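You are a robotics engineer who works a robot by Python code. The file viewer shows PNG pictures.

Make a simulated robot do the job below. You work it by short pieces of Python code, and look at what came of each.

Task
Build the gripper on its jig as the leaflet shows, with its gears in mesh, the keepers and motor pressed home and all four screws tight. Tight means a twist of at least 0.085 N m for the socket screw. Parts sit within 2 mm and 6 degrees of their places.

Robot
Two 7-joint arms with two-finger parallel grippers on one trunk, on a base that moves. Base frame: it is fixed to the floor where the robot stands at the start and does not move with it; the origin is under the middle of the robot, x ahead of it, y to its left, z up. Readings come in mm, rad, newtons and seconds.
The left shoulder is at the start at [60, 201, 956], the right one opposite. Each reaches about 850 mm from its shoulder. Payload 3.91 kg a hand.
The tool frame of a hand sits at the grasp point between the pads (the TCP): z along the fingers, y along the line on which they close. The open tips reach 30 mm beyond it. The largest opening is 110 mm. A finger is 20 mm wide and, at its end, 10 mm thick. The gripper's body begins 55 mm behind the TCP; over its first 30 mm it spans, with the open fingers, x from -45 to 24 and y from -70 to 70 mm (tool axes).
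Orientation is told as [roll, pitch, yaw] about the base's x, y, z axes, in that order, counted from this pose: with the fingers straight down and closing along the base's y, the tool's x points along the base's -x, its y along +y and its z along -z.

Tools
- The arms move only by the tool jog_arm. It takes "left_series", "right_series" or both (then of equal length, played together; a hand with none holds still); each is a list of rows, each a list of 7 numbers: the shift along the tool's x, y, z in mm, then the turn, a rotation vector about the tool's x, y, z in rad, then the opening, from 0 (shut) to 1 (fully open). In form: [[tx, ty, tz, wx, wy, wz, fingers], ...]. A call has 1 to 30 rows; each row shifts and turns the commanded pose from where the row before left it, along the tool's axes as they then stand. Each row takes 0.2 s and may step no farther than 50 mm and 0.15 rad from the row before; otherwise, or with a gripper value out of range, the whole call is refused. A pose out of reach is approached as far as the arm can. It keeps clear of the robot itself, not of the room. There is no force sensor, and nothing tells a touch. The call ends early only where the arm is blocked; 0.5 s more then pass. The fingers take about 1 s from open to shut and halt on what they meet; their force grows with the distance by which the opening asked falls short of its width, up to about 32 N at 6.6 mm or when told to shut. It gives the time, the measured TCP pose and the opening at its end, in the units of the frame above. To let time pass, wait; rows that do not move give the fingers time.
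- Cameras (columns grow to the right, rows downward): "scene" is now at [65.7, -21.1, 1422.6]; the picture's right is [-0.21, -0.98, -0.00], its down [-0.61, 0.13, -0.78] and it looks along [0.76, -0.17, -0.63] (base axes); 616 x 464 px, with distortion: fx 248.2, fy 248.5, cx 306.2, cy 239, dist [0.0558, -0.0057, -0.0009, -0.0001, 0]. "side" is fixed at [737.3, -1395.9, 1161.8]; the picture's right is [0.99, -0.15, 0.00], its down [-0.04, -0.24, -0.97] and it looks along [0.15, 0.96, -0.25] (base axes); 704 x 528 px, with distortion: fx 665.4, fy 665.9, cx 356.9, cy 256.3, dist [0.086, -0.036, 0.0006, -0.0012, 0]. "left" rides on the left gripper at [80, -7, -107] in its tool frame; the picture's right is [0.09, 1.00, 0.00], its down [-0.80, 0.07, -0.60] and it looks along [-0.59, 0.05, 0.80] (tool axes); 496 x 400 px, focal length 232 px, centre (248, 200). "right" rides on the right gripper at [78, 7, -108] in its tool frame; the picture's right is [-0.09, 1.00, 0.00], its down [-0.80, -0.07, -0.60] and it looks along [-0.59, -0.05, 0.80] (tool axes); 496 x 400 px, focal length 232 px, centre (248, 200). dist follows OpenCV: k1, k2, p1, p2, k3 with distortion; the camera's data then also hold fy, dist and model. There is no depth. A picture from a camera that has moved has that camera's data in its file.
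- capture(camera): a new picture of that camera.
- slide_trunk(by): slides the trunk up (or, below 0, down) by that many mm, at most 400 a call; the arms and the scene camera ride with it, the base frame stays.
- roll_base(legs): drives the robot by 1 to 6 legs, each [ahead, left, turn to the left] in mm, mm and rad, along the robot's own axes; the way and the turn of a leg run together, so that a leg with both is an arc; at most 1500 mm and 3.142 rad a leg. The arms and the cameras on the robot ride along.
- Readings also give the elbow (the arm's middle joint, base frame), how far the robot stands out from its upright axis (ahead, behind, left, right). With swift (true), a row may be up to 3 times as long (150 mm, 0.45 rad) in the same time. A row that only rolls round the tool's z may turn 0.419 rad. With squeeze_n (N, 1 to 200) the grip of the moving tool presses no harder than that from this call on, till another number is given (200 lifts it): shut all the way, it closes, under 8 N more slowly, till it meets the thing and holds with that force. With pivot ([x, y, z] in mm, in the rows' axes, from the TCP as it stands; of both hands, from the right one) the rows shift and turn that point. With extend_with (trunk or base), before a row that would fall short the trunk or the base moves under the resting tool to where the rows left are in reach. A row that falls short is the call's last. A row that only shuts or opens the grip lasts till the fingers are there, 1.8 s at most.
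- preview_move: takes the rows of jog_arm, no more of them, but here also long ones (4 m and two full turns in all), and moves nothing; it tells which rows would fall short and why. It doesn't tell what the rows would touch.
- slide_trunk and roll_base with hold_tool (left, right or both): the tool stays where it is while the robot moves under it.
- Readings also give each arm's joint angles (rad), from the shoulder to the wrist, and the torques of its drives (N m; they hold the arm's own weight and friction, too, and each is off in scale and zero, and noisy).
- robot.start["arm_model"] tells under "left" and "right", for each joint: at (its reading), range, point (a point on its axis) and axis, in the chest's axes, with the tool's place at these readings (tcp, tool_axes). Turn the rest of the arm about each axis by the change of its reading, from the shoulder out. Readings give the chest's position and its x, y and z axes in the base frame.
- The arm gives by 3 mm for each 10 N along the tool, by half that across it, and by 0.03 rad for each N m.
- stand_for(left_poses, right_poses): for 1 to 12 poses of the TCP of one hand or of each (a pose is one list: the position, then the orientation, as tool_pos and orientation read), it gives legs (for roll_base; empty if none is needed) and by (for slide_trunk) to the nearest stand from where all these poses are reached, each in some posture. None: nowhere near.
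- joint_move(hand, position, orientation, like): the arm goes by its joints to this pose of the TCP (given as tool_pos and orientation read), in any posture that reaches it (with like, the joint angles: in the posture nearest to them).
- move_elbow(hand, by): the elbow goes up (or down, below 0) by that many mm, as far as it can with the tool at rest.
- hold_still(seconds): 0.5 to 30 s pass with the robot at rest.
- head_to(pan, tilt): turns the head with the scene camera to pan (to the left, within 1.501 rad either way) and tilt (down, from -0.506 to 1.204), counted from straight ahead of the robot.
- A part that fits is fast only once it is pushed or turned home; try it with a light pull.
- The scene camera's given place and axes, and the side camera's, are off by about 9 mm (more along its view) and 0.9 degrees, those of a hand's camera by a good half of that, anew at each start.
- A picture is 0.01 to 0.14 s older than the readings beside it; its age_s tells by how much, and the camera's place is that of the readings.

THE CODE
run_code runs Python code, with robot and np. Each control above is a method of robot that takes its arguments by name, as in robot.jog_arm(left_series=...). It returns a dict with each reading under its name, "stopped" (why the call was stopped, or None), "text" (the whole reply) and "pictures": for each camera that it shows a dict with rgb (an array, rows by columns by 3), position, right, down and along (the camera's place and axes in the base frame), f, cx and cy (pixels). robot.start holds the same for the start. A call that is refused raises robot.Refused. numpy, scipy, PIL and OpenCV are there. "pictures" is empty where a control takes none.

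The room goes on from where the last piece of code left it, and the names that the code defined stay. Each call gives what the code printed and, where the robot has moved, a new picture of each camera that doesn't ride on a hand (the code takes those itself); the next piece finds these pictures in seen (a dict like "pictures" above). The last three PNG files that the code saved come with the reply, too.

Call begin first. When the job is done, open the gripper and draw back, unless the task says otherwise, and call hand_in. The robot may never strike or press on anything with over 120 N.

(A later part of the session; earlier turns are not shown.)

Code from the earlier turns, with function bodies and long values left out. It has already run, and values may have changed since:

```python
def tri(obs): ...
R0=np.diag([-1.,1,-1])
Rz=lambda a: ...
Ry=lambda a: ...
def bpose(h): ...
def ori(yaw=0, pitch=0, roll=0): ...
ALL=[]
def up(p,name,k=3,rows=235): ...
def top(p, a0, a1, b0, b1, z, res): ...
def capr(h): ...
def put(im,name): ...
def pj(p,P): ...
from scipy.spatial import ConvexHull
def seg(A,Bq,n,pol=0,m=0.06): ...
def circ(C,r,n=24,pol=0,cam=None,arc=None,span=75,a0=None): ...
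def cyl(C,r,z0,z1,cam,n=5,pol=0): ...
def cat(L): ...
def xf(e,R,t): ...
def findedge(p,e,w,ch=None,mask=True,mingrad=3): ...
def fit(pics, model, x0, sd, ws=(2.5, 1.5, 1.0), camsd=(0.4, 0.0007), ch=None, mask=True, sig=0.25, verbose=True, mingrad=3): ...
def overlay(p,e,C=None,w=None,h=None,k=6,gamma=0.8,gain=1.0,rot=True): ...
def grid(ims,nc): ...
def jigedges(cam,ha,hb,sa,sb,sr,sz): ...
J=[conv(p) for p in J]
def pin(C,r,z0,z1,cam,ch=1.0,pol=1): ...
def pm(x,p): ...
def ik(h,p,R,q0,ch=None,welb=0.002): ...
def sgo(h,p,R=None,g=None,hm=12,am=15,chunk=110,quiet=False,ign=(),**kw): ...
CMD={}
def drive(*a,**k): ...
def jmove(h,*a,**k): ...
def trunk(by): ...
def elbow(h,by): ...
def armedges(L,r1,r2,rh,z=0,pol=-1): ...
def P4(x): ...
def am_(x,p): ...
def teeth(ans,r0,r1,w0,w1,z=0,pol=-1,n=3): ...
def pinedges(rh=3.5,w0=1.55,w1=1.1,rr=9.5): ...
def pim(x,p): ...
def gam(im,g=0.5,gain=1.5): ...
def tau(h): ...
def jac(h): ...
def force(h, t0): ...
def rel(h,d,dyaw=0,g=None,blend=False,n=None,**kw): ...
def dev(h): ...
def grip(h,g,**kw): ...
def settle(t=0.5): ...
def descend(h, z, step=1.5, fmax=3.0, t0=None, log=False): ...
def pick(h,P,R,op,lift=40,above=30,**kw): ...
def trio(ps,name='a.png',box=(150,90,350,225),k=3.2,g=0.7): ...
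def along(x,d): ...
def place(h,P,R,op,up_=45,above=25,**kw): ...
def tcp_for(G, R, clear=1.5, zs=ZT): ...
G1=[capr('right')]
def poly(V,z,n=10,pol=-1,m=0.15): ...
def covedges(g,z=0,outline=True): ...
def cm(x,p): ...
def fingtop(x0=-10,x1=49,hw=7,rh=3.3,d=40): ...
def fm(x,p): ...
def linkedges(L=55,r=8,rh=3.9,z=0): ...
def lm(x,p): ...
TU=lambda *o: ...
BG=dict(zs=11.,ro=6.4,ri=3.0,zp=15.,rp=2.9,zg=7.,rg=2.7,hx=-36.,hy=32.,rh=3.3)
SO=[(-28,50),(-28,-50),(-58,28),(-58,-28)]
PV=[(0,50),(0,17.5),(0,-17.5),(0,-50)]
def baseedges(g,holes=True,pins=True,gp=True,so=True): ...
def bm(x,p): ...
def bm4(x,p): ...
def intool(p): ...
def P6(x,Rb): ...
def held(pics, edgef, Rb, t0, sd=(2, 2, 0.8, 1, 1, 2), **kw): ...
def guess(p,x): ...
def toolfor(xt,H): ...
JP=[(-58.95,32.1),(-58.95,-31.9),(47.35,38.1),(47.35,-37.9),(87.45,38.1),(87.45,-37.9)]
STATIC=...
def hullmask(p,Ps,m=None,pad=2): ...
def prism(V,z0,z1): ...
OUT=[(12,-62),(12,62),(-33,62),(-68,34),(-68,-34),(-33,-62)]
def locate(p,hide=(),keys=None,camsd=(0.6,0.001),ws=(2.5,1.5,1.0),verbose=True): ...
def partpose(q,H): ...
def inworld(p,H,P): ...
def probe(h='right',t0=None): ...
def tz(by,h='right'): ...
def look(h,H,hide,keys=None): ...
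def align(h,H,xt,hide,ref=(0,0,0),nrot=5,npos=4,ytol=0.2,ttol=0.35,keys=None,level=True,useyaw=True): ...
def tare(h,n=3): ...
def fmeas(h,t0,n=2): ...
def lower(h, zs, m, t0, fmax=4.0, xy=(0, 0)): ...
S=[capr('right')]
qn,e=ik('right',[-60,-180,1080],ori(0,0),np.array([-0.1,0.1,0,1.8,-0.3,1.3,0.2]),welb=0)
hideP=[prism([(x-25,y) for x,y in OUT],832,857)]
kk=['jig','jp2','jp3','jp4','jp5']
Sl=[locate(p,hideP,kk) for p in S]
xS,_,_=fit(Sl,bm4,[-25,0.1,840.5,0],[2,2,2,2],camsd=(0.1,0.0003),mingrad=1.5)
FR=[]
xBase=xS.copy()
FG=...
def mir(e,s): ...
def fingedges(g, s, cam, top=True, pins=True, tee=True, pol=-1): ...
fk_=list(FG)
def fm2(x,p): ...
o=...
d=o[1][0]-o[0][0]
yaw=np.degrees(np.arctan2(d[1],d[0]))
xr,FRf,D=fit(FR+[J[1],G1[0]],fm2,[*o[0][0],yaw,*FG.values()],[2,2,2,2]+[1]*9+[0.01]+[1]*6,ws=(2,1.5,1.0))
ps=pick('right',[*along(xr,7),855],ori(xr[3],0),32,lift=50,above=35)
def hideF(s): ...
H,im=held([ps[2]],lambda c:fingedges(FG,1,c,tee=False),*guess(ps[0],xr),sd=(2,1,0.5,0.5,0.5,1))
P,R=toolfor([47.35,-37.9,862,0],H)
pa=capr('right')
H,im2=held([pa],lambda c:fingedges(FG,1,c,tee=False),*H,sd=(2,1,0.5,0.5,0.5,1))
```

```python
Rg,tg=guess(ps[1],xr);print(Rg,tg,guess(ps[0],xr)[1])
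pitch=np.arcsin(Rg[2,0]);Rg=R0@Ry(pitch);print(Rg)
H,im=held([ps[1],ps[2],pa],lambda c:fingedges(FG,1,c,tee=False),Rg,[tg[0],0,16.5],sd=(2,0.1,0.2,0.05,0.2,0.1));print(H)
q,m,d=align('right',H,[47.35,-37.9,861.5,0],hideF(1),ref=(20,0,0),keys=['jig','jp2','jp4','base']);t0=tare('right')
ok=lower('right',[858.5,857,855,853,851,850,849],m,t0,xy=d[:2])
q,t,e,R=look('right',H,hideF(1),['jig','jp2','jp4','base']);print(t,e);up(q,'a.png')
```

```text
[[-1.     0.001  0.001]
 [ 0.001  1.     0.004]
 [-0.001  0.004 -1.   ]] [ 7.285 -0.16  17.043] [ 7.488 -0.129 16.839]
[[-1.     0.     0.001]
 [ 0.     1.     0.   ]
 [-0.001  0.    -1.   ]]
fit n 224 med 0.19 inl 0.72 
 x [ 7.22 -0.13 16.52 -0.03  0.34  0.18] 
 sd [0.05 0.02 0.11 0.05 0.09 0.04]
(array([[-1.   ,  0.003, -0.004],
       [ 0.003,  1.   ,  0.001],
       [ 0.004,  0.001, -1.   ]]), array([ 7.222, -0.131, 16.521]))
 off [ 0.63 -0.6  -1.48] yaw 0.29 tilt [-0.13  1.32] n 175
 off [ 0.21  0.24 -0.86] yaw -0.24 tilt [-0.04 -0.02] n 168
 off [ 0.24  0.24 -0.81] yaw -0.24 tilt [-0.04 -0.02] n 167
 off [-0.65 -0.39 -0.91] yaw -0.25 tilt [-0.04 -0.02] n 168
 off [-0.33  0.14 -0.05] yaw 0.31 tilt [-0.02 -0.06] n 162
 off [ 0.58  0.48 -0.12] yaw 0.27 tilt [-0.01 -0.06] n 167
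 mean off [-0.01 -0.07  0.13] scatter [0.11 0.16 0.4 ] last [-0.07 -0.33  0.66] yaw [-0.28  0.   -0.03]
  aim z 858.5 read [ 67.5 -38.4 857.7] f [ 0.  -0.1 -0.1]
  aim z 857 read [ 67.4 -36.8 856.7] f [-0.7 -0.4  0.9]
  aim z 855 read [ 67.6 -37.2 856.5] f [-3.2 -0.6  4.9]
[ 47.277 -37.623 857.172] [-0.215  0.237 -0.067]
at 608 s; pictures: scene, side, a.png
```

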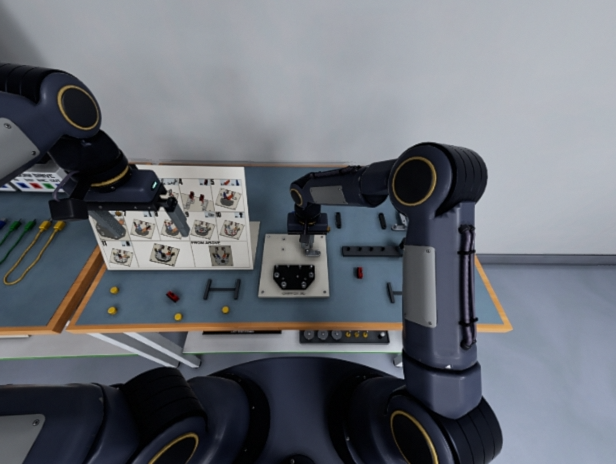

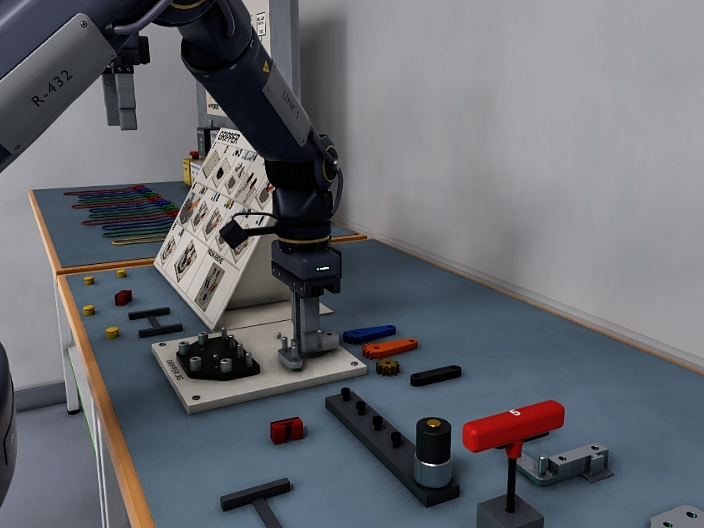

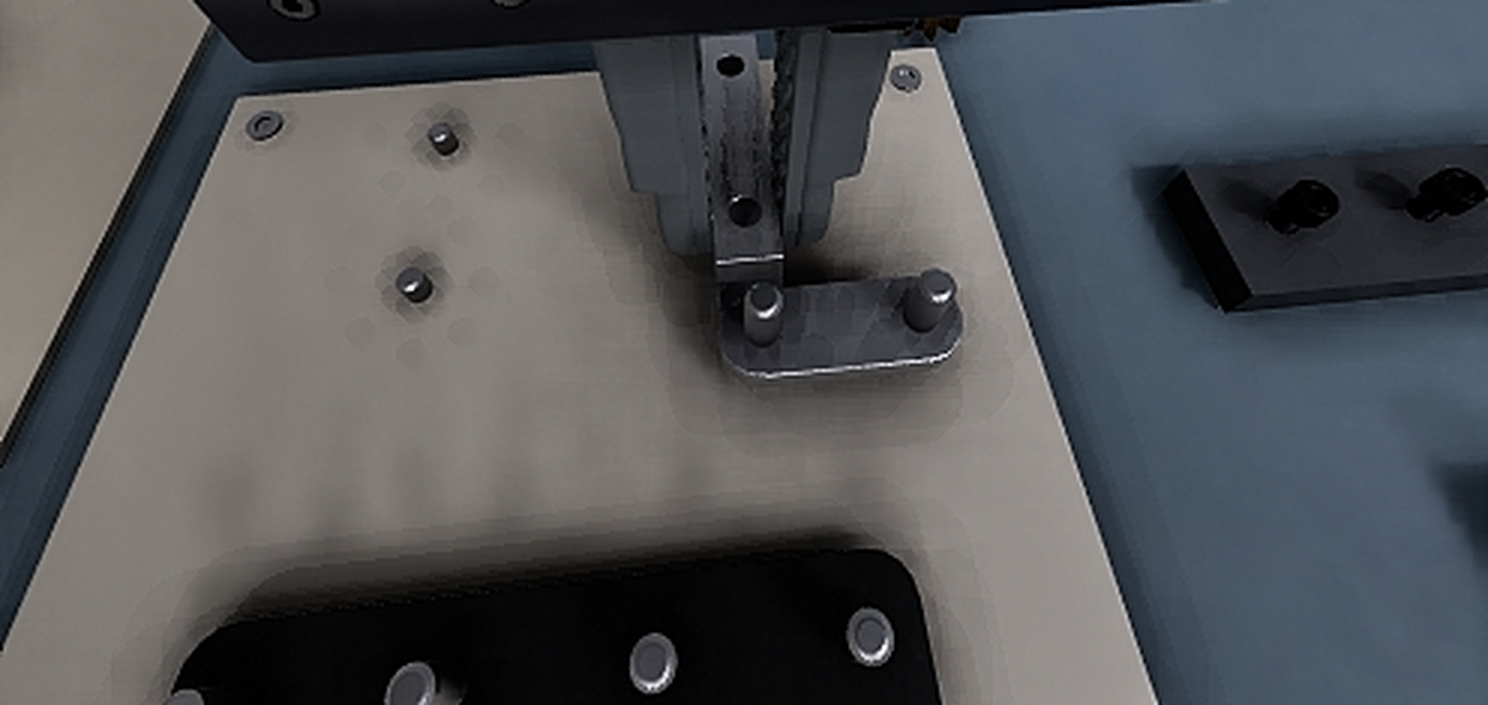

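```python
def wrench(h,t0,n=2):
    L=[]
    for i in range(n): settle();L.append(tau(h)-t0)
    w=1/np.array([.12,.15,.1,.1,.04,.04,.04]);return -np.linalg.lstsq(jac(h).T*w[:,None],np.mean(L,0)*w,rcond=None)[0]
KF=['jig','jp2','jp4','base']
def state(h,H,hide,keys,t0):
    wv=wrench(h,t0);q,t,e,R=look(h,H,hide,keys);print('  part',t.round(2),e.round(2),'aim',(CMD[h][0]+m).round(2),'F',wv[:3].round(1),'M',wv[3:].round(2));return t,wv
state('right',H,hideF(1),KF,t0)
rel('right',[-0.7,0,0]);state('right',H,hideF(1),KF,t0)
```

```text
part [ 47.25 -37.63 857.15] [-0.22  0.24 -0.07] aim [ 67.35 -37.9  855.  ] F [-2.9 -0.3  4.8] M [-0.07  0.09 -0.01]
  part [ 46.8  -38.04 855.16] [-0.27  0.1  -0.06] aim [ 66.65 -37.9  855.  ] F [-0.3  0.5 -0.9] M [-0.09  0.2  -0.02]
at 610 s; pictures: scene, side
```

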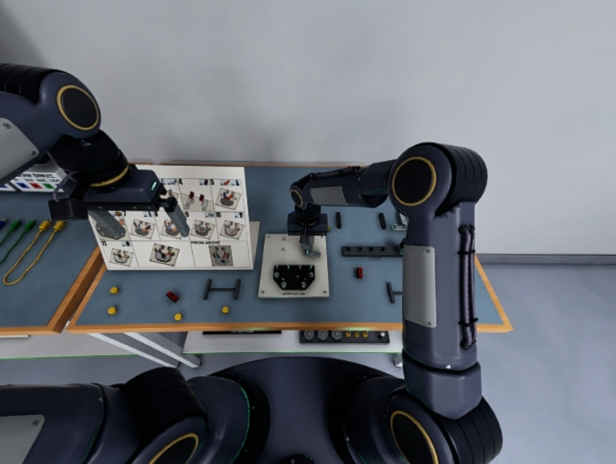

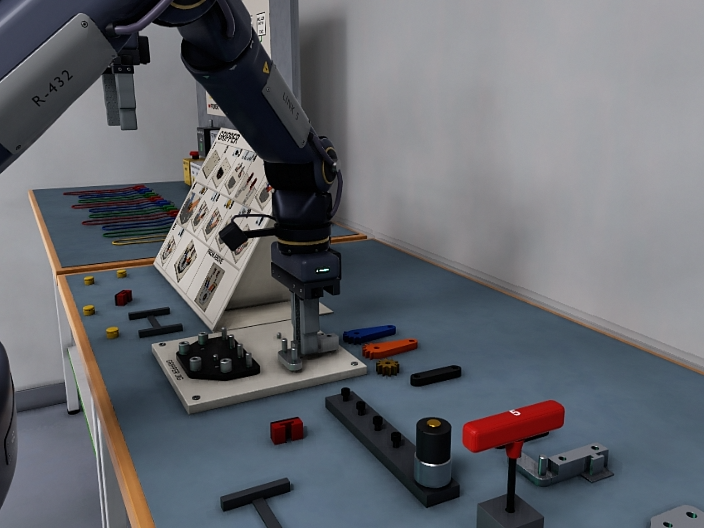

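```python
def insert(h,zend,m,t0,fz=4.0,step=1.5,maxlat=1.6,tries=4,zseat=None,verbose=True):
    # lower the reference point to zend; yield sideways to the measured force; stop when it bears
    lat=np.zeros(2);n=0;f_=np.zeros(3);zseat=zend+2.0 if zseat is None else zseat
    while True:
        z=CMD[h][0][2]+m[2]
        d=np.where(abs(f_[:2])>0.7,f_[:2],0)/5.0;d=np.clip(lat+np.clip(d,-0.7,0.7),-maxlat,maxlat)-lat;lat+=d
        dz=0 if f_[2]>fz else -min(step,z-zend)
        if f_[2]>fz:
            if z+f_[2]/2.6<zseat: return 'seated'
            n+=1
            if n>tries: return 'stuck'
            if np.linalg.norm(d)<0.15: d=0.5*np.array([np.cos(2.4*n),np.sin(2.4*n)]);lat+=d
        elif z-zend<0.05: return 'end'
        rel(h,[d[0],d[1],dz],step=2);f_=fmeas(h,t0)
        if verbose: print('  aim',(CMD[h][0]+m).round(2),'read z',round(bpose(h)[0][2]+m[2],1),'f',f_.round(1))
print(insert('right',848.5,m,t0,fz=3));state('right',H,hideF(1),KF,t0)
rel('right',[0,0,1.0]);grip('right',0.27);rel('right',[0,0,35]);grip('right',0.7);settle()
pa=capr('right');up(pa,'a.png')
```

```text
aim [ 66.65 -37.9  853.5 ] read z 852.9 f [ 0.2  0.6 -0. ]
  aim [ 66.65 -37.9  852.  ] read z 852.0 f [0.3 1.4 0.2]
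  aim [ 66.65 -37.62 850.5 ] read z 851.0 f [-1.9  1.6  0.8]
  aim [ 66.27 -37.3  849.  ] read z 850.9 f [-1.4 -0.8  4.6]
  aim [ 65.98 -37.45 849.  ] read z 851.0 f [0.8 0.8 4.2]
  aim [ 66.15 -37.28 849.  ] read z 850.9 f [-1.3 -0.8  4.5]
  aim [ 65.9  -37.45 849.  ] read z 851.0 f [ 0.8 -0.9  4.5]
  aim [ 66.05 -37.63 849.  ] read z 850.9 f [-1.2  0.8  4.3]
stuck
  part [ 46.74 -38.17 851.04] [-0.29  0.19  0.03] aim [ 66.05 -37.63 849.  ] F [-0.9  1.   4.2] M [-0.01  0.11 -0.02]
at 627 s; pictures: scene, side, a.png
```

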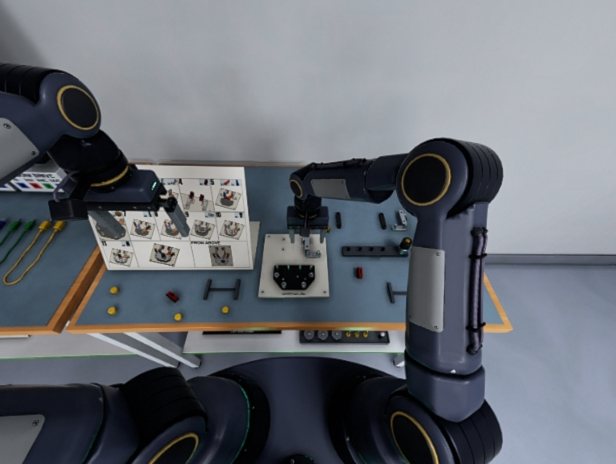

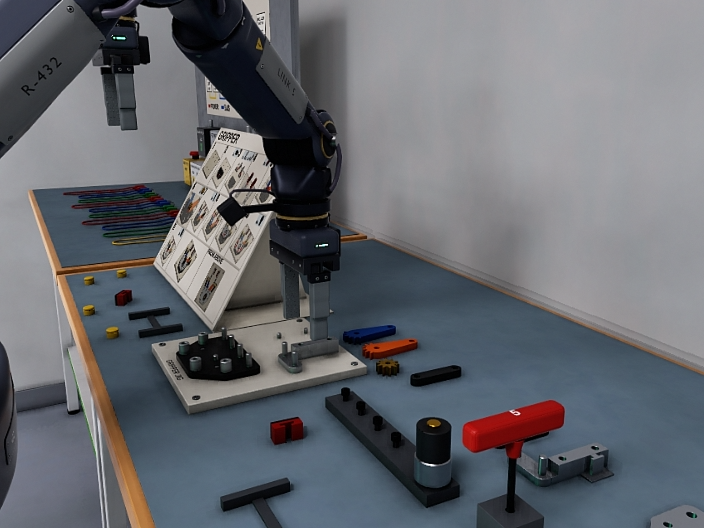

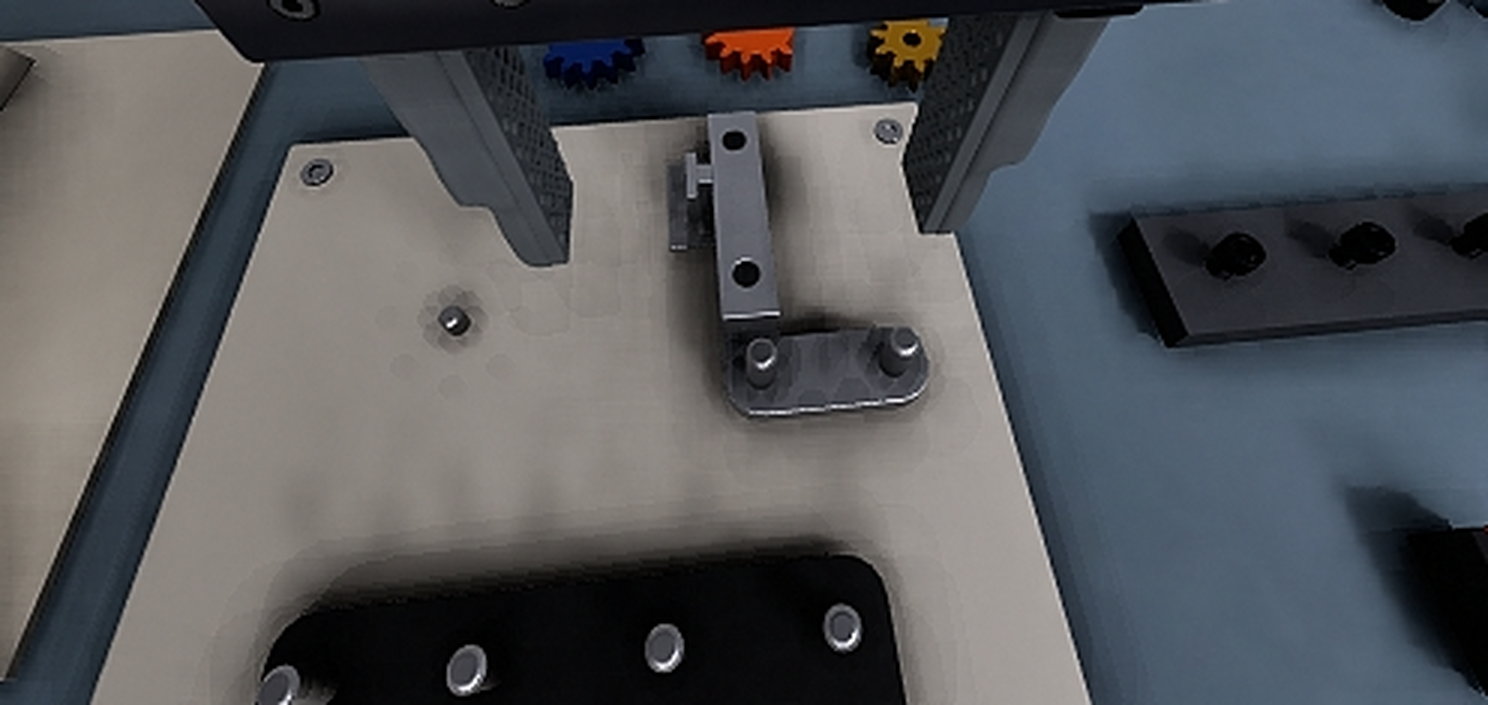

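```python
def fmS(s):
    def f(x,p):
        R,t=P4(x);return xf(cat(fingedges(FG,s,(p['position']-t)@R)),R,t)
    return f
Sl=[locate(pa,hideP+[prism([(15,-85),(100,-85),(100,-15),(15,-15)],832,859)],KF)]
xFR,_,_=fit(Sl,fmS(1),[47.35,-37.9,850.8,0],[2,2,.3,2],camsd=None)
grip('right',0.3);sgo('right',[100,-120,930],ori(0,0));sgo('right',[175,-370,905],ori(0,0));settle();FL=[capr('right')]
sgo('right',[175,-360,905],ori(-50,0),g=0.6);settle();FL.append(capr('right'))
xl,FLf,D=fit(FL,fmS(-1),[165,-372,838.5,0],[3,3,.3,3],ws=(4,2.5,1.5,1.0))
sgo('right',[172,-370,900],ori(xl[3],0),g=0.3)
ps=pick('right',[*along(xl,7),855],ori(xl[3],0),32,lift=60,above=35)
sgo('right',[150,-100,925],ori(0,0));sgo('right',[54,38,910],ori(0,0));settle();pa=capr('right')
Rg,tg=guess(ps[1],xl);print(tg);Rg=R0@Ry(np.arcsin(Rg[2,0]))
H,im=held([ps[1],ps[2],pa],lambda c:fingedges(FG,-1,c,tee=False),Rg,[tg[0],0,tg[2]],sd=(2,0.1,0.3,0.05,0.2,0.1));print(H)
put(grid([im,overlay(FLf[0],fmS(-1)(xl,FLf[0]),k=5)],2),'b.png');up(pa,'a.png')
```

```text
located: n 98 med 0.08 shift [-0.33 -0.21  0.74] [-0.1  0.1  0.5]
fit n 124 med 0.164 inl 0.84 
 x [ 47.3  -38.44 850.58   0.27] 
 sd [0.07 0.03 0.15 0.06]
right p [  99.02 -121.42  930.9 ] yaw,pitch,roll [ 0.08 -0.17 -0.11] w 32.4 q [-0.216, 0.824, 0.063, 1.356, -0.435, 1.1, 0.485]
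 arm {} hand {} elbow [-147. -249. 1280.] chest z 1044.6
right p [ 175.22 -369.33  905.2 ] yaw,pitch,roll [ 0.08 -0.    0.06] w 32.4 q [0.218, 0.953, 0.038, 0.885, -0.394, 1.257, -0.084]
 arm {'key': 64.6} hand {'key': 61.9} elbow [-120. -342. 1207.] chest z 1045.7
right p [ 175.3 -360.6  905.2] yaw,pitch,roll [-49.94   0.23   0.  ] w 65.7 q [0.15, 0.948, -0.089, 0.913, -0.291, 1.22, 0.763]
 arm {'key': 68.0} hand {'key': 33.8, 'motor': 73.6} elbow [-118. -326. 1220.] chest z 1044.9
fit n 247 med 0.145 inl 0.83 
 x [ 163.5  -372.06  838.51   -0.47] 
 sd [0.29 0.29 0.22 0.06]
right p [ 172.28 -370.56  899.7 ] yaw,pitch,roll [-0.33  0.17  0.  ] w 32.5 q [0.234, 0.948, 0.058, 0.918, -0.415, 1.227, -0.065]
 arm {'key': 58.4} hand {'key': 57.2} elbow [-123. -349. 1210.] chest z 1044.9
width 13.7 f [ 0.9 -0.6 -0.8] dev [ 1.6  0.3 -0.8]
 arm {'key': 42.3, 'motor': 76.6} hand {'key': 22.4, 'motor': 66.8} elbow [-116. -352. 1191.] chest z 1044.9
lifted, width 13.7
right p [ 150.48 -100.08  924.  ] yaw,pitch,roll [-0.1 -0.   0. ] w 13.7 q [-0.225, 0.988, 0.07, 1.077, -0.424, 1.204, 0.445]
 arm {} hand {} elbow [-117. -226. 1243.] chest z 1046.9
right p [ 52.84  38.05 911.5 ] yaw,pitch,roll [-0.1  -0.   -0.06] w 13.7 q [-0.487, 0.991, 0.098, 1.307, -0.435, 1.075, 0.801]
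 arm {'leaflet': 42.6} hand {'leaflet': 16.0} elbow [-142. -161. 1264.] chest z 1046.2
[ 8.134 -0.584 15.628]
fit n 221 med 0.266 inl 0.68 
 x [ 7.56  0.16 14.68  0.03  0.75 -0.1 ] 
 sd [0.06 0.02 0.11 0.05 0.09 0.04]
(array([[-1.   , -0.002, -0.012],
       [-0.002,  1.   , -0.001],
       [ 0.012, -0.001, -1.   ]]), array([ 7.562,  0.158, 14.684]))
at 652 s; pictures: scene, side, b.png, a.png
```

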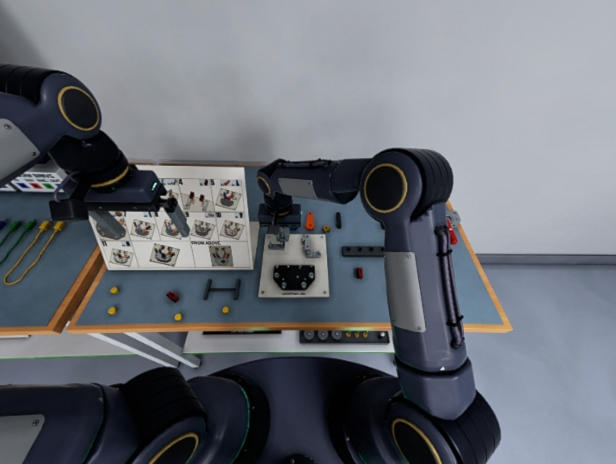

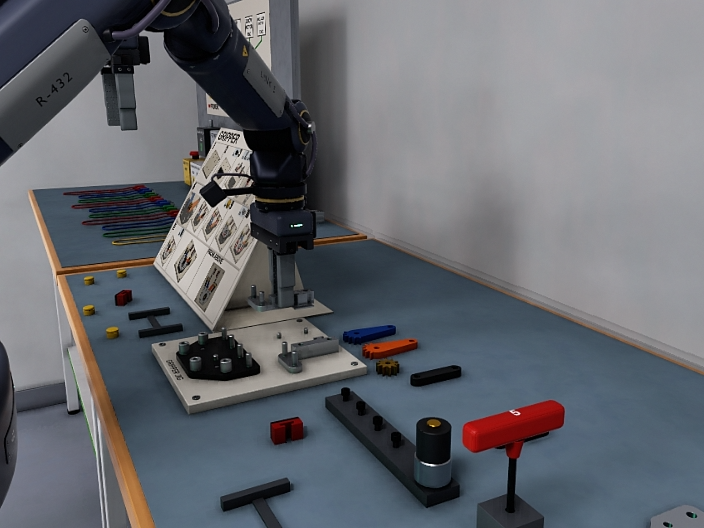

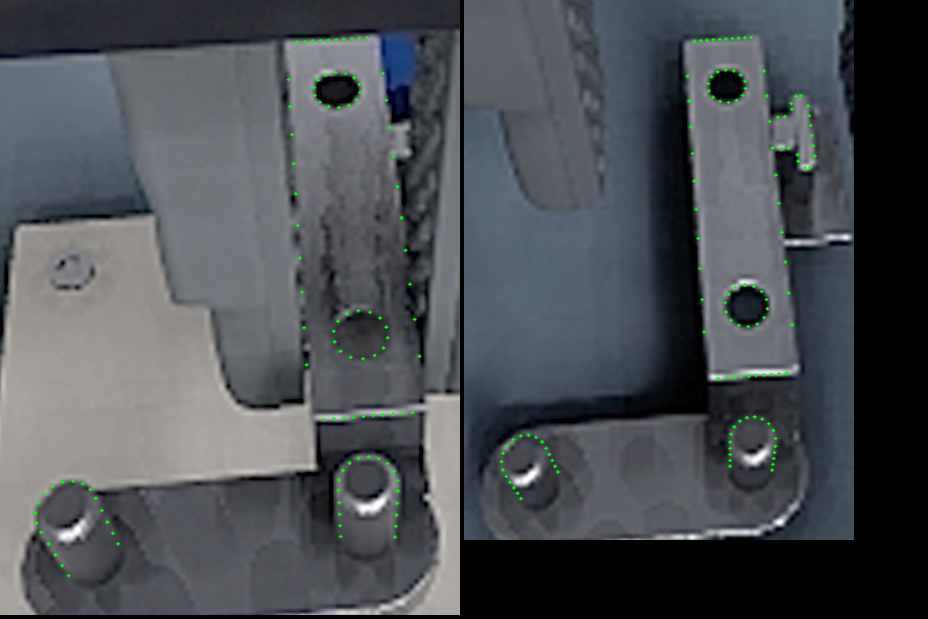

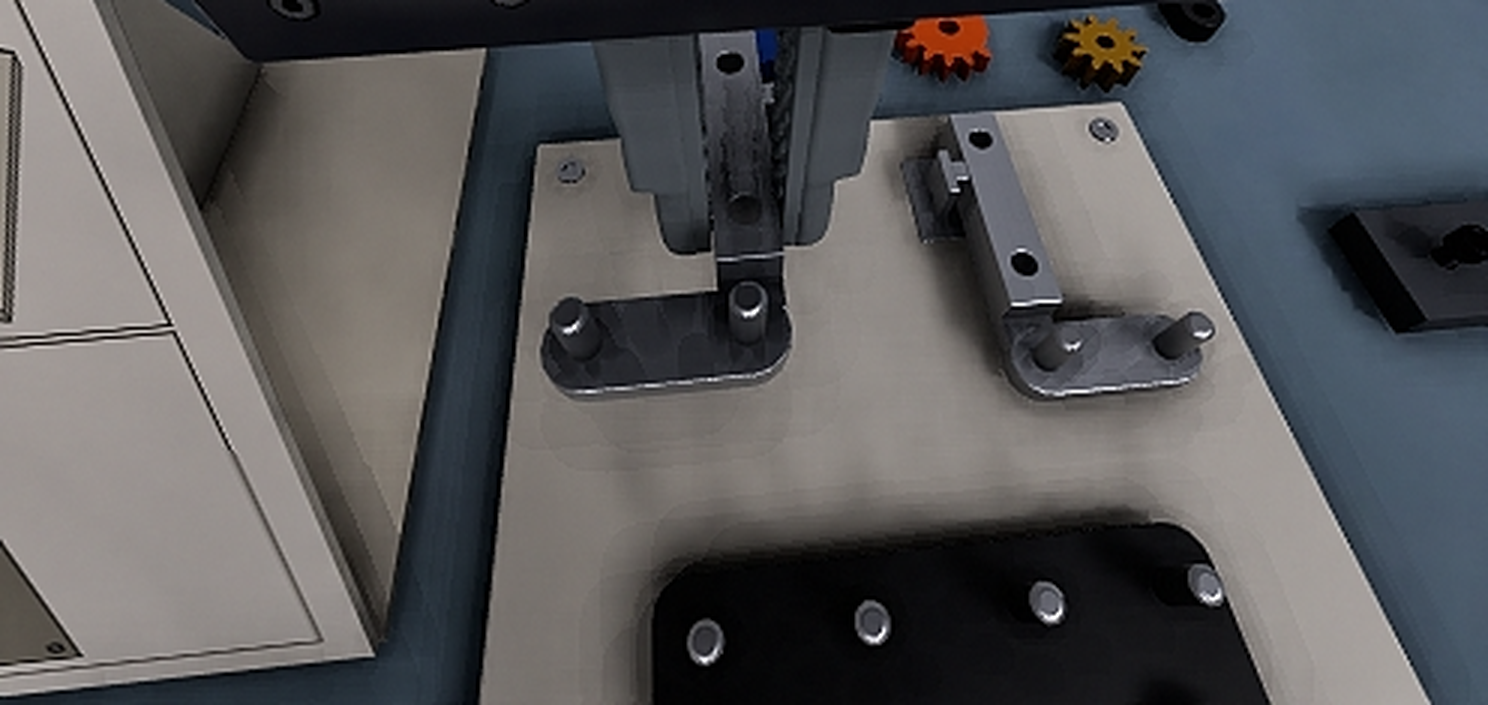

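```python
STATIC.pop('jp3');STATIC.pop('jp5')
STATIC['fR']=lambda cam:[xf(e,*P4(xFR)) for e in fingedges(FG,1,(cam-xFR[:3])@Rz(np.radians(xFR[3])),pins=False,tee=False)]
H=(R0.copy(),np.array([6.55,0.0,16.0]))
KF=['jig','base','fR']
P,R=toolfor([47.35,38.1,862,0],H);sgo('right',P,R)
q,m,d=align('right',H,[47.35,38.1,861.5,0],hideF(-1),ref=(20,0,0),keys=KF,ytol=0.3,nrot=3);t0=tare('right')
rel('right',[d[0],d[1],858.5-m[2]-CMD['right'][0][2]])
r=insert('right',848.5,m,t0,fz=3,zseat=851.3);print(r);state('right',H,hideF(-1),KF,t0)
```

```text
right p [ 54.17  37.29 878.4 ] yaw,pitch,roll [-0.1 -0.   0. ] w 13.7 q [-0.476, 1.045, 0.082, 1.323, -0.445, 1.004, 0.808]
 arm {'leaflet': 38.5} hand {'leaflet': 16.6, 'foot': 75.3} elbow [-129. -154. 1250.] chest z 1046.3
 off [ 0.44  1.03 -0.96] yaw 0.05 tilt [-0.05  0.11] n 214
 mean off [ 0.   -0.03  0.07] scatter [0.17 0.17 0.21] last [ 0.   -0.13  0.37] yaw [ 0.01 -0.06  0.12]
  aim [ 67.35  38.1  857.  ] read z 856.8 f [ 0.2  0.  -0.2]
  aim [ 67.35  38.1  855.5 ] read z 855.7 f [ 0.1  0.1 -0.3]
  aim [ 67.35  38.1  854.  ] read z 855.1 f [ 0.1  0.1 -0.1]
  aim [ 67.35  38.1  852.5 ] read z 851.3 f [-0.2 -1.7 -0.6]
  aim [ 67.35  37.75 851.  ] read z 851.0 f [ 0.1  0.1 -0.1]
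  aim [ 67.35  37.75 849.5 ] read z 851.0 f [-0.1 -0.   1.2]
  aim [ 67.35  37.75 848.5 ] read z 851.0 f [0.1 0.4 3. ]
seated
  part [ 46.9  37.9 850.6] [-0.05 -0.06  0.1 ] aim [ 67.35  37.75 848.5 ] F [0.4 0.5 2.6] M [-0.    0.04 -0.01]
at 670 s; pictures: scene, side
```

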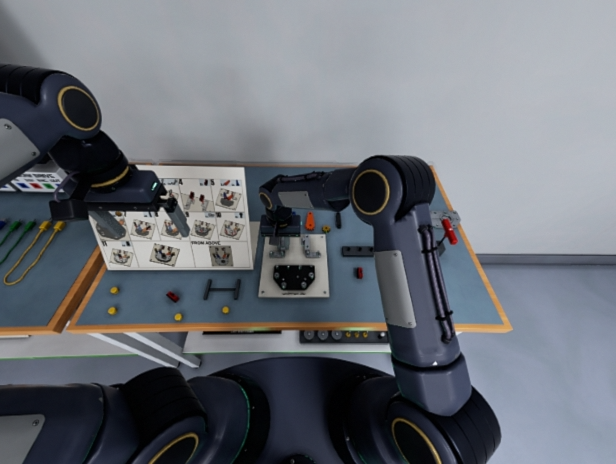

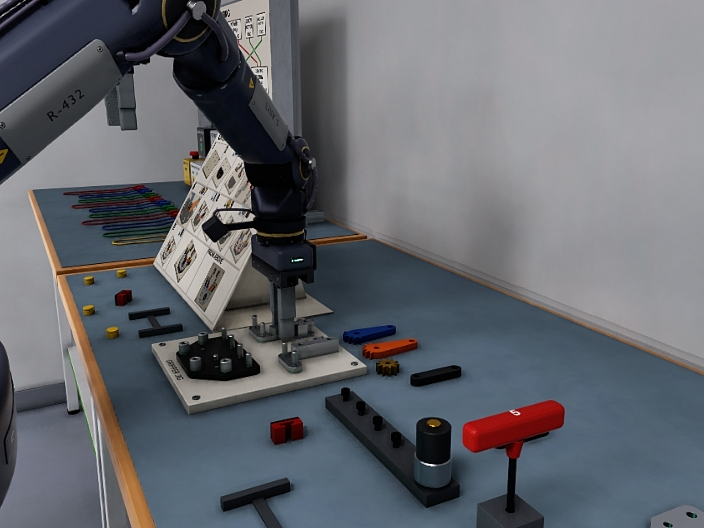

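```python
rel('right',[0,0,1.5]);grip('right',0.27);rel('right',[0,0,35])
S=[]
for P,R in [([60,0,900],ori(0,0)),([70,0,900],ori(50,0)),([70,10,905],ori(90,0)),([50,-20,905],ori(-25,0))]:
    sgo('right',P,R,g=1.0);settle();S.append(capr('right'))
hF=[prism([(15,-85),(100,-85),(100,-15),(15,-15)],832,859),prism([(15,85),(100,85),(100,15),(15,15)],832,859)]
STATIC.pop('jp2');STATIC.pop('jp4')
Sl=[locate(p,[],['jig','base']) for p in S]
xFR,_,_=fit(Sl,fmS(1),xFR,[2,2,1,2],camsd=(0.1,0.0003));xFL,Sf,_=fit(Sl,fmS(-1),[47.35,38.1,850.6,0],[2,2,1,2],camsd=(0.1,0.0003))
STATIC['fL']=lambda cam:[xf(e,*P4(xFL)) for e in fingedges(FG,-1,(cam-xFL[:3])@Rz(np.radians(xFL[3])),pins=False,tee=False)]
put(grid([overlay(p,cat([fmS(1)(xFR,p),fmS(-1)(xFL,p)]),k=3.2) for p in Sf[:2]],2),'b.png')
PD=[]
for P,R in [([-10,-185,885],ori(0,0)),([-30,-185,890],ori(80,0)),([-30,-195,890],ori(-80,0)),([-40,-185,885],ori(0,0))]:
    sgo('right',[*P[:2],905],R,quiet=True);sgo('right',P,R);settle();PD.append(capr('right'))
put(grid([gam(top(p,-60,-10,-210,-165,838,10),0.7,1.2) for p in PD],4),'a.png')
```

```text
right p [ 60.23   1.29 899.5 ] yaw,pitch,roll [-0.04 -0.17 -0.11] w 109.6 q [-0.426, 0.958, 0.075, 1.368, -0.436, 1.028, 0.742]
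 arm {'leaflet': 76.0} hand {'leaflet': 51.7, 'foot': 75.0} elbow [-141. -182. 1268.] chest z 1046.3
right p [ 70.54  -1.01 900.8 ] yaw,pitch,roll [50.27  0.06 -0.23] w 109.6 q [-0.314, 0.988, 0.25, 1.335, -0.597, 1.084, -0.059]
 arm {'leaflet': 76.6} hand {'leaflet': 46.8} elbow [-123. -205. 1247.] chest z 1046.3
right p [ 70.3    8.35 905.3 ] yaw,pitch,roll [90.03 -0.06  0.06] w 109.6 q [-0.248, 1.026, 0.41, 1.299, -0.724, 1.168, -0.674]
 arm {'leaflet': 66.2} hand {'leaflet': 67.8} elbow [-109. -215. 1235.] chest z 1045.9
right p [ 49.25 -20.13 905.6 ] yaw,pitch,roll [-25.08  -0.06  -0.11] w 109.6 q [-0.461, 0.897, -0.023, 1.452, -0.361, 0.977, 1.114]
 arm {} hand {'leaflet': 70.7} elbow [-154. -184. 1284.] chest z 1045.8
 located: n 103 med 0.15 shift [-1.19 -1.16  0.72] [-0.4 -2.  -0.1]
 located: n 155 med 0.15 shift [-1.07  0.27  0.01] [-1.7 -1.2  0.9]
 located: n 221 med 0.18 shift [-0.26 -0.23  0.56] [-1.1 -3.2 -0.9]
 located: n 188 med 0.23 shift [ 0.16 -0.73 -0.46] [ 0.8 -2.4 -0.3]
fit n 483 med 0.15 inl 0.85 
 x [ 46.96 -38.38 851.02   0.24] 
 sd [0.06 0.05 0.08 0.03]
fit n 429 med 0.179 inl 0.79 
 x [ 46.32  37.72 851.17  -0.27] 
 sd [0.06 0.06 0.1  0.04]
right p [  -9.98 -185.06  885.1 ] yaw,pitch,roll [-0.15 -0.11  0.06] w 109.6 q [-0.133, 0.609, -0.007, 1.88, -0.504, 0.764, 0.517]
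 arm {} hand {'motor': 68.9} elbow [-198. -293. 1316.] chest z 1045.8
right p [ -31.08 -185.05  890.1 ] yaw,pitch,roll [79.95 -0.11  0.06] w 109.6 q [0.106, 0.579, 0.314, 1.955, -0.726, 0.838, -0.681]
 arm {} hand {} elbow [-208. -336. 1304.] chest z 1044.8
right p [ -30.49 -194.    888.9 ] yaw,pitch,roll [-79.85   0.06   0.06] w 109.6 q [-0.368, 0.569, -0.316, 1.957, -0.284, 0.693, 1.714]
 arm {} hand {} elbow [-221. -259. 1334.] chest z 1045.5
right p [ -40.18 -185.47  883.9 ] yaw,pitch,roll [-0.27 -0.06 -0.11] w 109.6 q [-0.154, 0.553, -0.012, 1.993, -0.532, 0.721, 0.571]
 arm {} hand {} elbow [-213. -293. 1324.] chest z 1045.5
at 704 s; pictures: scene, side, b.png, a.png
```

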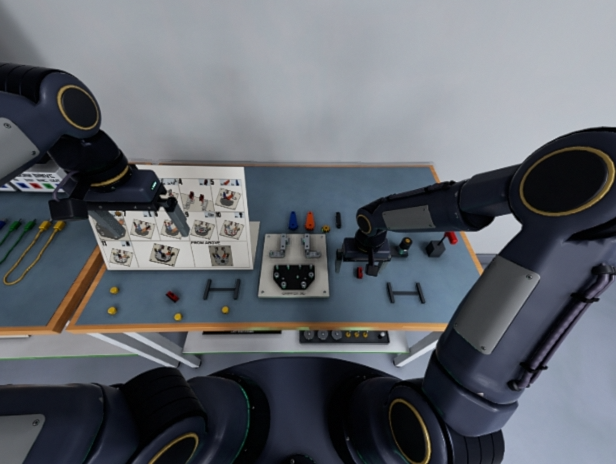

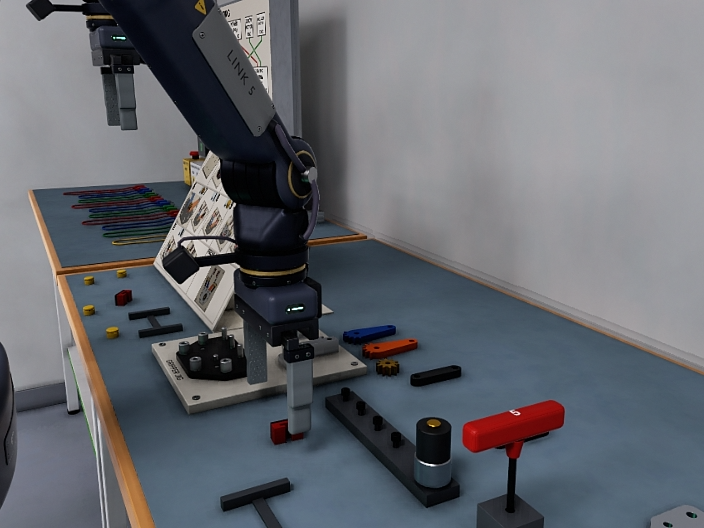

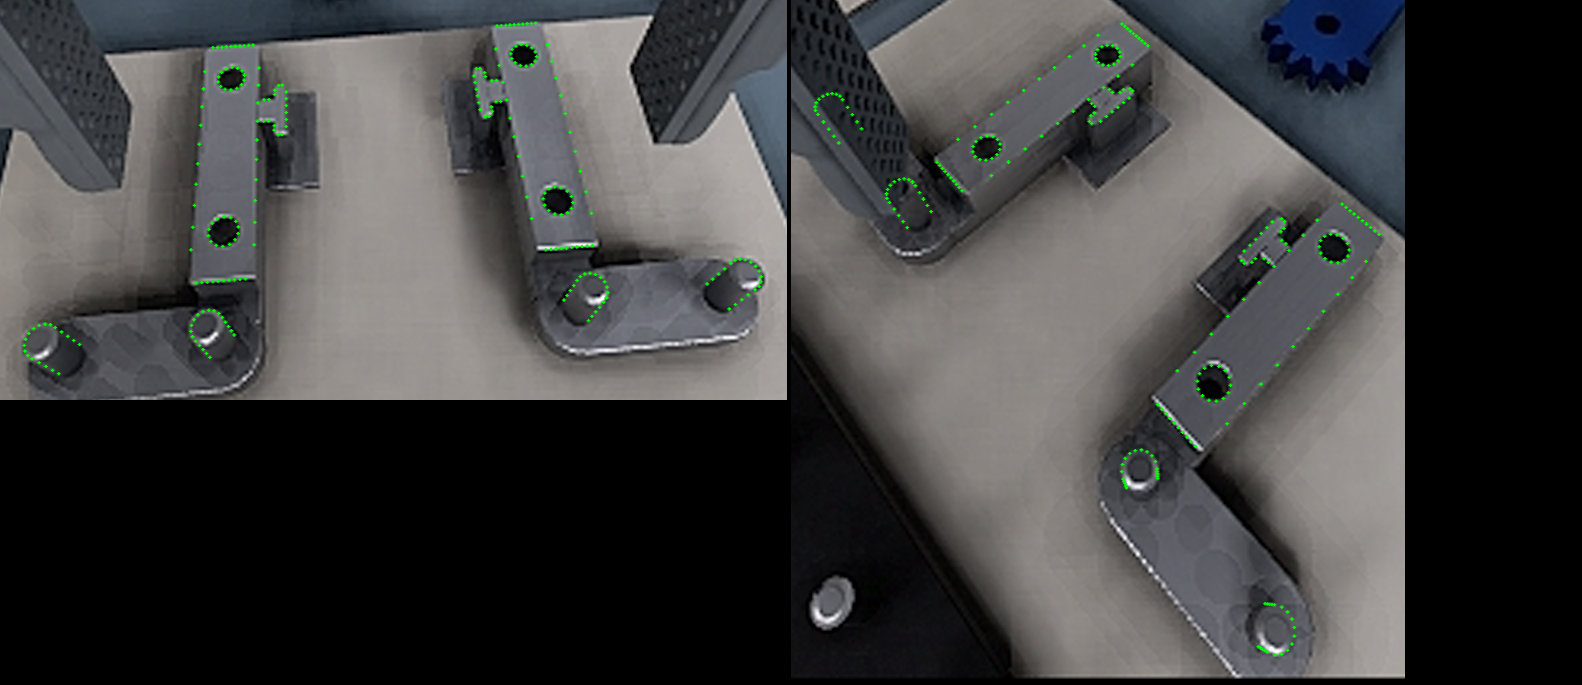

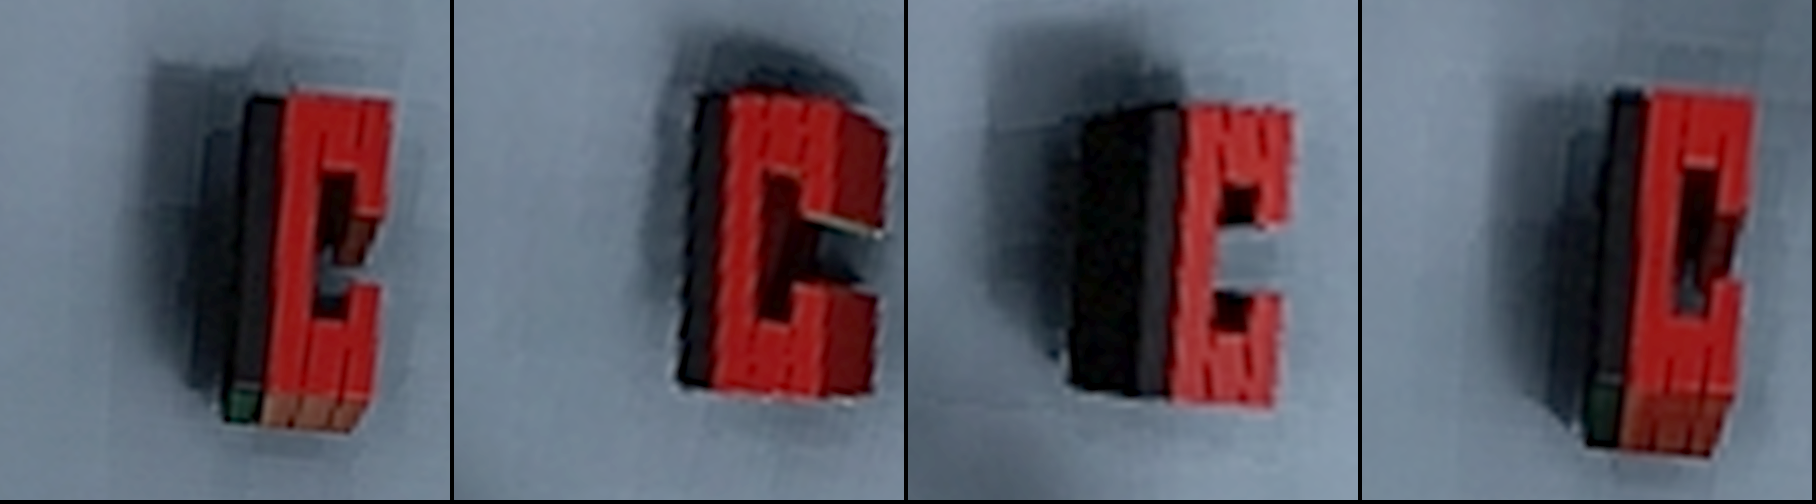

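```python
_findedge=findedge
def findedge(p,e,w,ch=None,mask=True,mingrad=3):
    hid=e[2]==9;q,n,ok,st=_findedge(p,(e[0],e[1],np.where(hid,0,e[2])),w,ch,mask,mingrad);return q,n,ok&~hid,st
def solid(V,z0,z1,R=np.eye(3),t=np.zeros(3),pad=0.0):
    P=prism(V,z0,z1)@R.T+t;E=np.unique(ConvexHull(P).equations.round(5),axis=0);E[:,3]-=pad;return E
def disc(c,r,n=10): return [(c[0]+r*np.cos(a),c[1]+r*np.sin(a)) for a in np.linspace(0,2*np.pi,n,endpoint=False)]
def occl(e,cam,solids,t0=3.0):
    P=e[0];d=cam-P;d=d/np.linalg.norm(d,axis=1,keepdims=True);hid=np.zeros(len(P),bool)
    for E in solids:
        a=d@E[:,:3].T;b=P@E[:,:3].T+E[:,3];t=-b/np.where(abs(a)<1e-9,1e-9,a)
        lo=np.where(a<0,t,-1e9).max(1);hi=np.where(a>=0,t,1e9).min(1);hid|=(hi>np.maximum(lo,t0))
    return e[0],e[1],np.where(hid,9,e[2])
def fsolids(x,s,pad=1.0):
    R,t=P4(x);return [solid([(-11,-7),(50,-7),(50,7),(-11,7)],-18,0,R,t,pad),solid([(23,0),(37,0),(37,s*14),(23,s*14)],-18,0,R,t,pad),solid([(-31,s*8),(-12,s*8),(-12,-s*43),(-31,-s*43)],-18,-10,R,t,pad)]+[solid(disc((-21.7,-s*y),3.3),-10,8,R,t,pad) for y in(1,33.5)]
def bsolids(x,pad=1.0):
    R,t=P4(x);return [solid(OUT,-8,0,R,t,pad)]+[solid(disc(c,6.5),0,12.5,R,t,pad) for c in SO]+[solid(disc(c,3.5),0,16,R,t,pad) for c in PV]
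SOL={'base':bsolids(xBase),'fR':fsolids(xFR,1),'fL':fsolids(xFL,-1)}
def allsol(but=()): return [E for k,L in SOL.items() if k not in but for E in L]
Sall=S+[p for p in ALL[-1:][:0]]
Sold=[p for p in Sl[:0]]
# views of the bare jig, and views with plate and fingers
def gm(x,p):
    cam=p['position'];new=p.get('new',False)
    e=xf(cat(jigedges(cam,*x[0:6])),np.eye(3),np.array([0,0,x[6]]))
    L=[occl(e,cam,allsol()) if new else e]
    pins_=cat([pin((c[0]+x[7],c[1]+x[8]),2.91,x[9],x[9]+7.85,cam) for c in JP])
    if not new: return cat(L+[pins_])
    L+=[xf(cat(baseedges(BG,holes=False)),*P4(x[10:14]))]
    for s_,xx in((1,x[14:18]),(-1,x[18:22])):
        R,t=P4(xx);L.append(xf(cat(fingedges(FG,s_,(cam-t)@R,pins=False)),R,t))
    return cat(L)
for p in S: p['new']=True
xg0=[110.04,99.82,98.16,87.92,4.6,1.8,831.69,0,0,832,*xBase,47.35,-37.9,850.6,0,47.35,38.1,850.6,0]
xG,Gf,D=fit(J[2:]+S,gm,xg0,[.5]*10+[1]*12,ws=(2,1.2,1.0))
print(np.c_[D[:,:3],D[:,3:]*1e3].round(2))
put(grid([overlay(p,gm(xG,p),C=None,k=2.0) for p in Gf[-4:]],2),'a.png')
```

```text
fit n 3178 med 0.115 inl 0.9 
 x [109.99  99.96  98.12  88.01   4.62   1.81 831.56  -0.1   -0.04 832.16 -24.41   0.44 840.83   0.25  47.26 -38.28 850.57   0.06  46.64  37.65 850.65   0.1 ] 
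 sd [0.03 0.03 0.03 0.03 0.01 0.05 0.11 0.02 0.02 0.11 0.04 0.04 0.12 0.03 0.04 0.04 0.12 0.06 0.04 0.05 0.13 0.07]
[[-0.28 -0.11  0.34 -0.28  0.22 -0.09]
 [-0.01 -0.04 -0.   -0.39 -0.11 -0.07]
 [-0.07 -0.22  0.37  0.41  0.01  0.4 ]
 [ 0.1  -0.06  0.57  0.02  0.5   0.06]
 [-0.41 -0.48  0.12  0.08  0.04 -0.08]
 [-0.22  0.05 -1.14  0.05  0.46 -0.96]
 [ 0.04 -0.53  0.25 -0.06  0.28  3.04]
 [ 0.07 -0.22 -0.22  0.04  0.35 -0.16]
 [ 0.49  0.78  0.09  0.68 -0.02 -0.48]
 [ 0.19  0.55  0.11  0.36 -0.15  1.07]
 [-0.77 -1.24  0.62 -0.07  0.48 -0.42]
 [-0.71  0.14 -0.35 -1.24  0.29 -0.54]
 [ 0.04 -0.01 -0.16  0.36 -0.54  0.22]
 [ 0.61 -0.58 -0.62  0.38 -0.05  0.56]]
at 704 s; pictures: a.png
```

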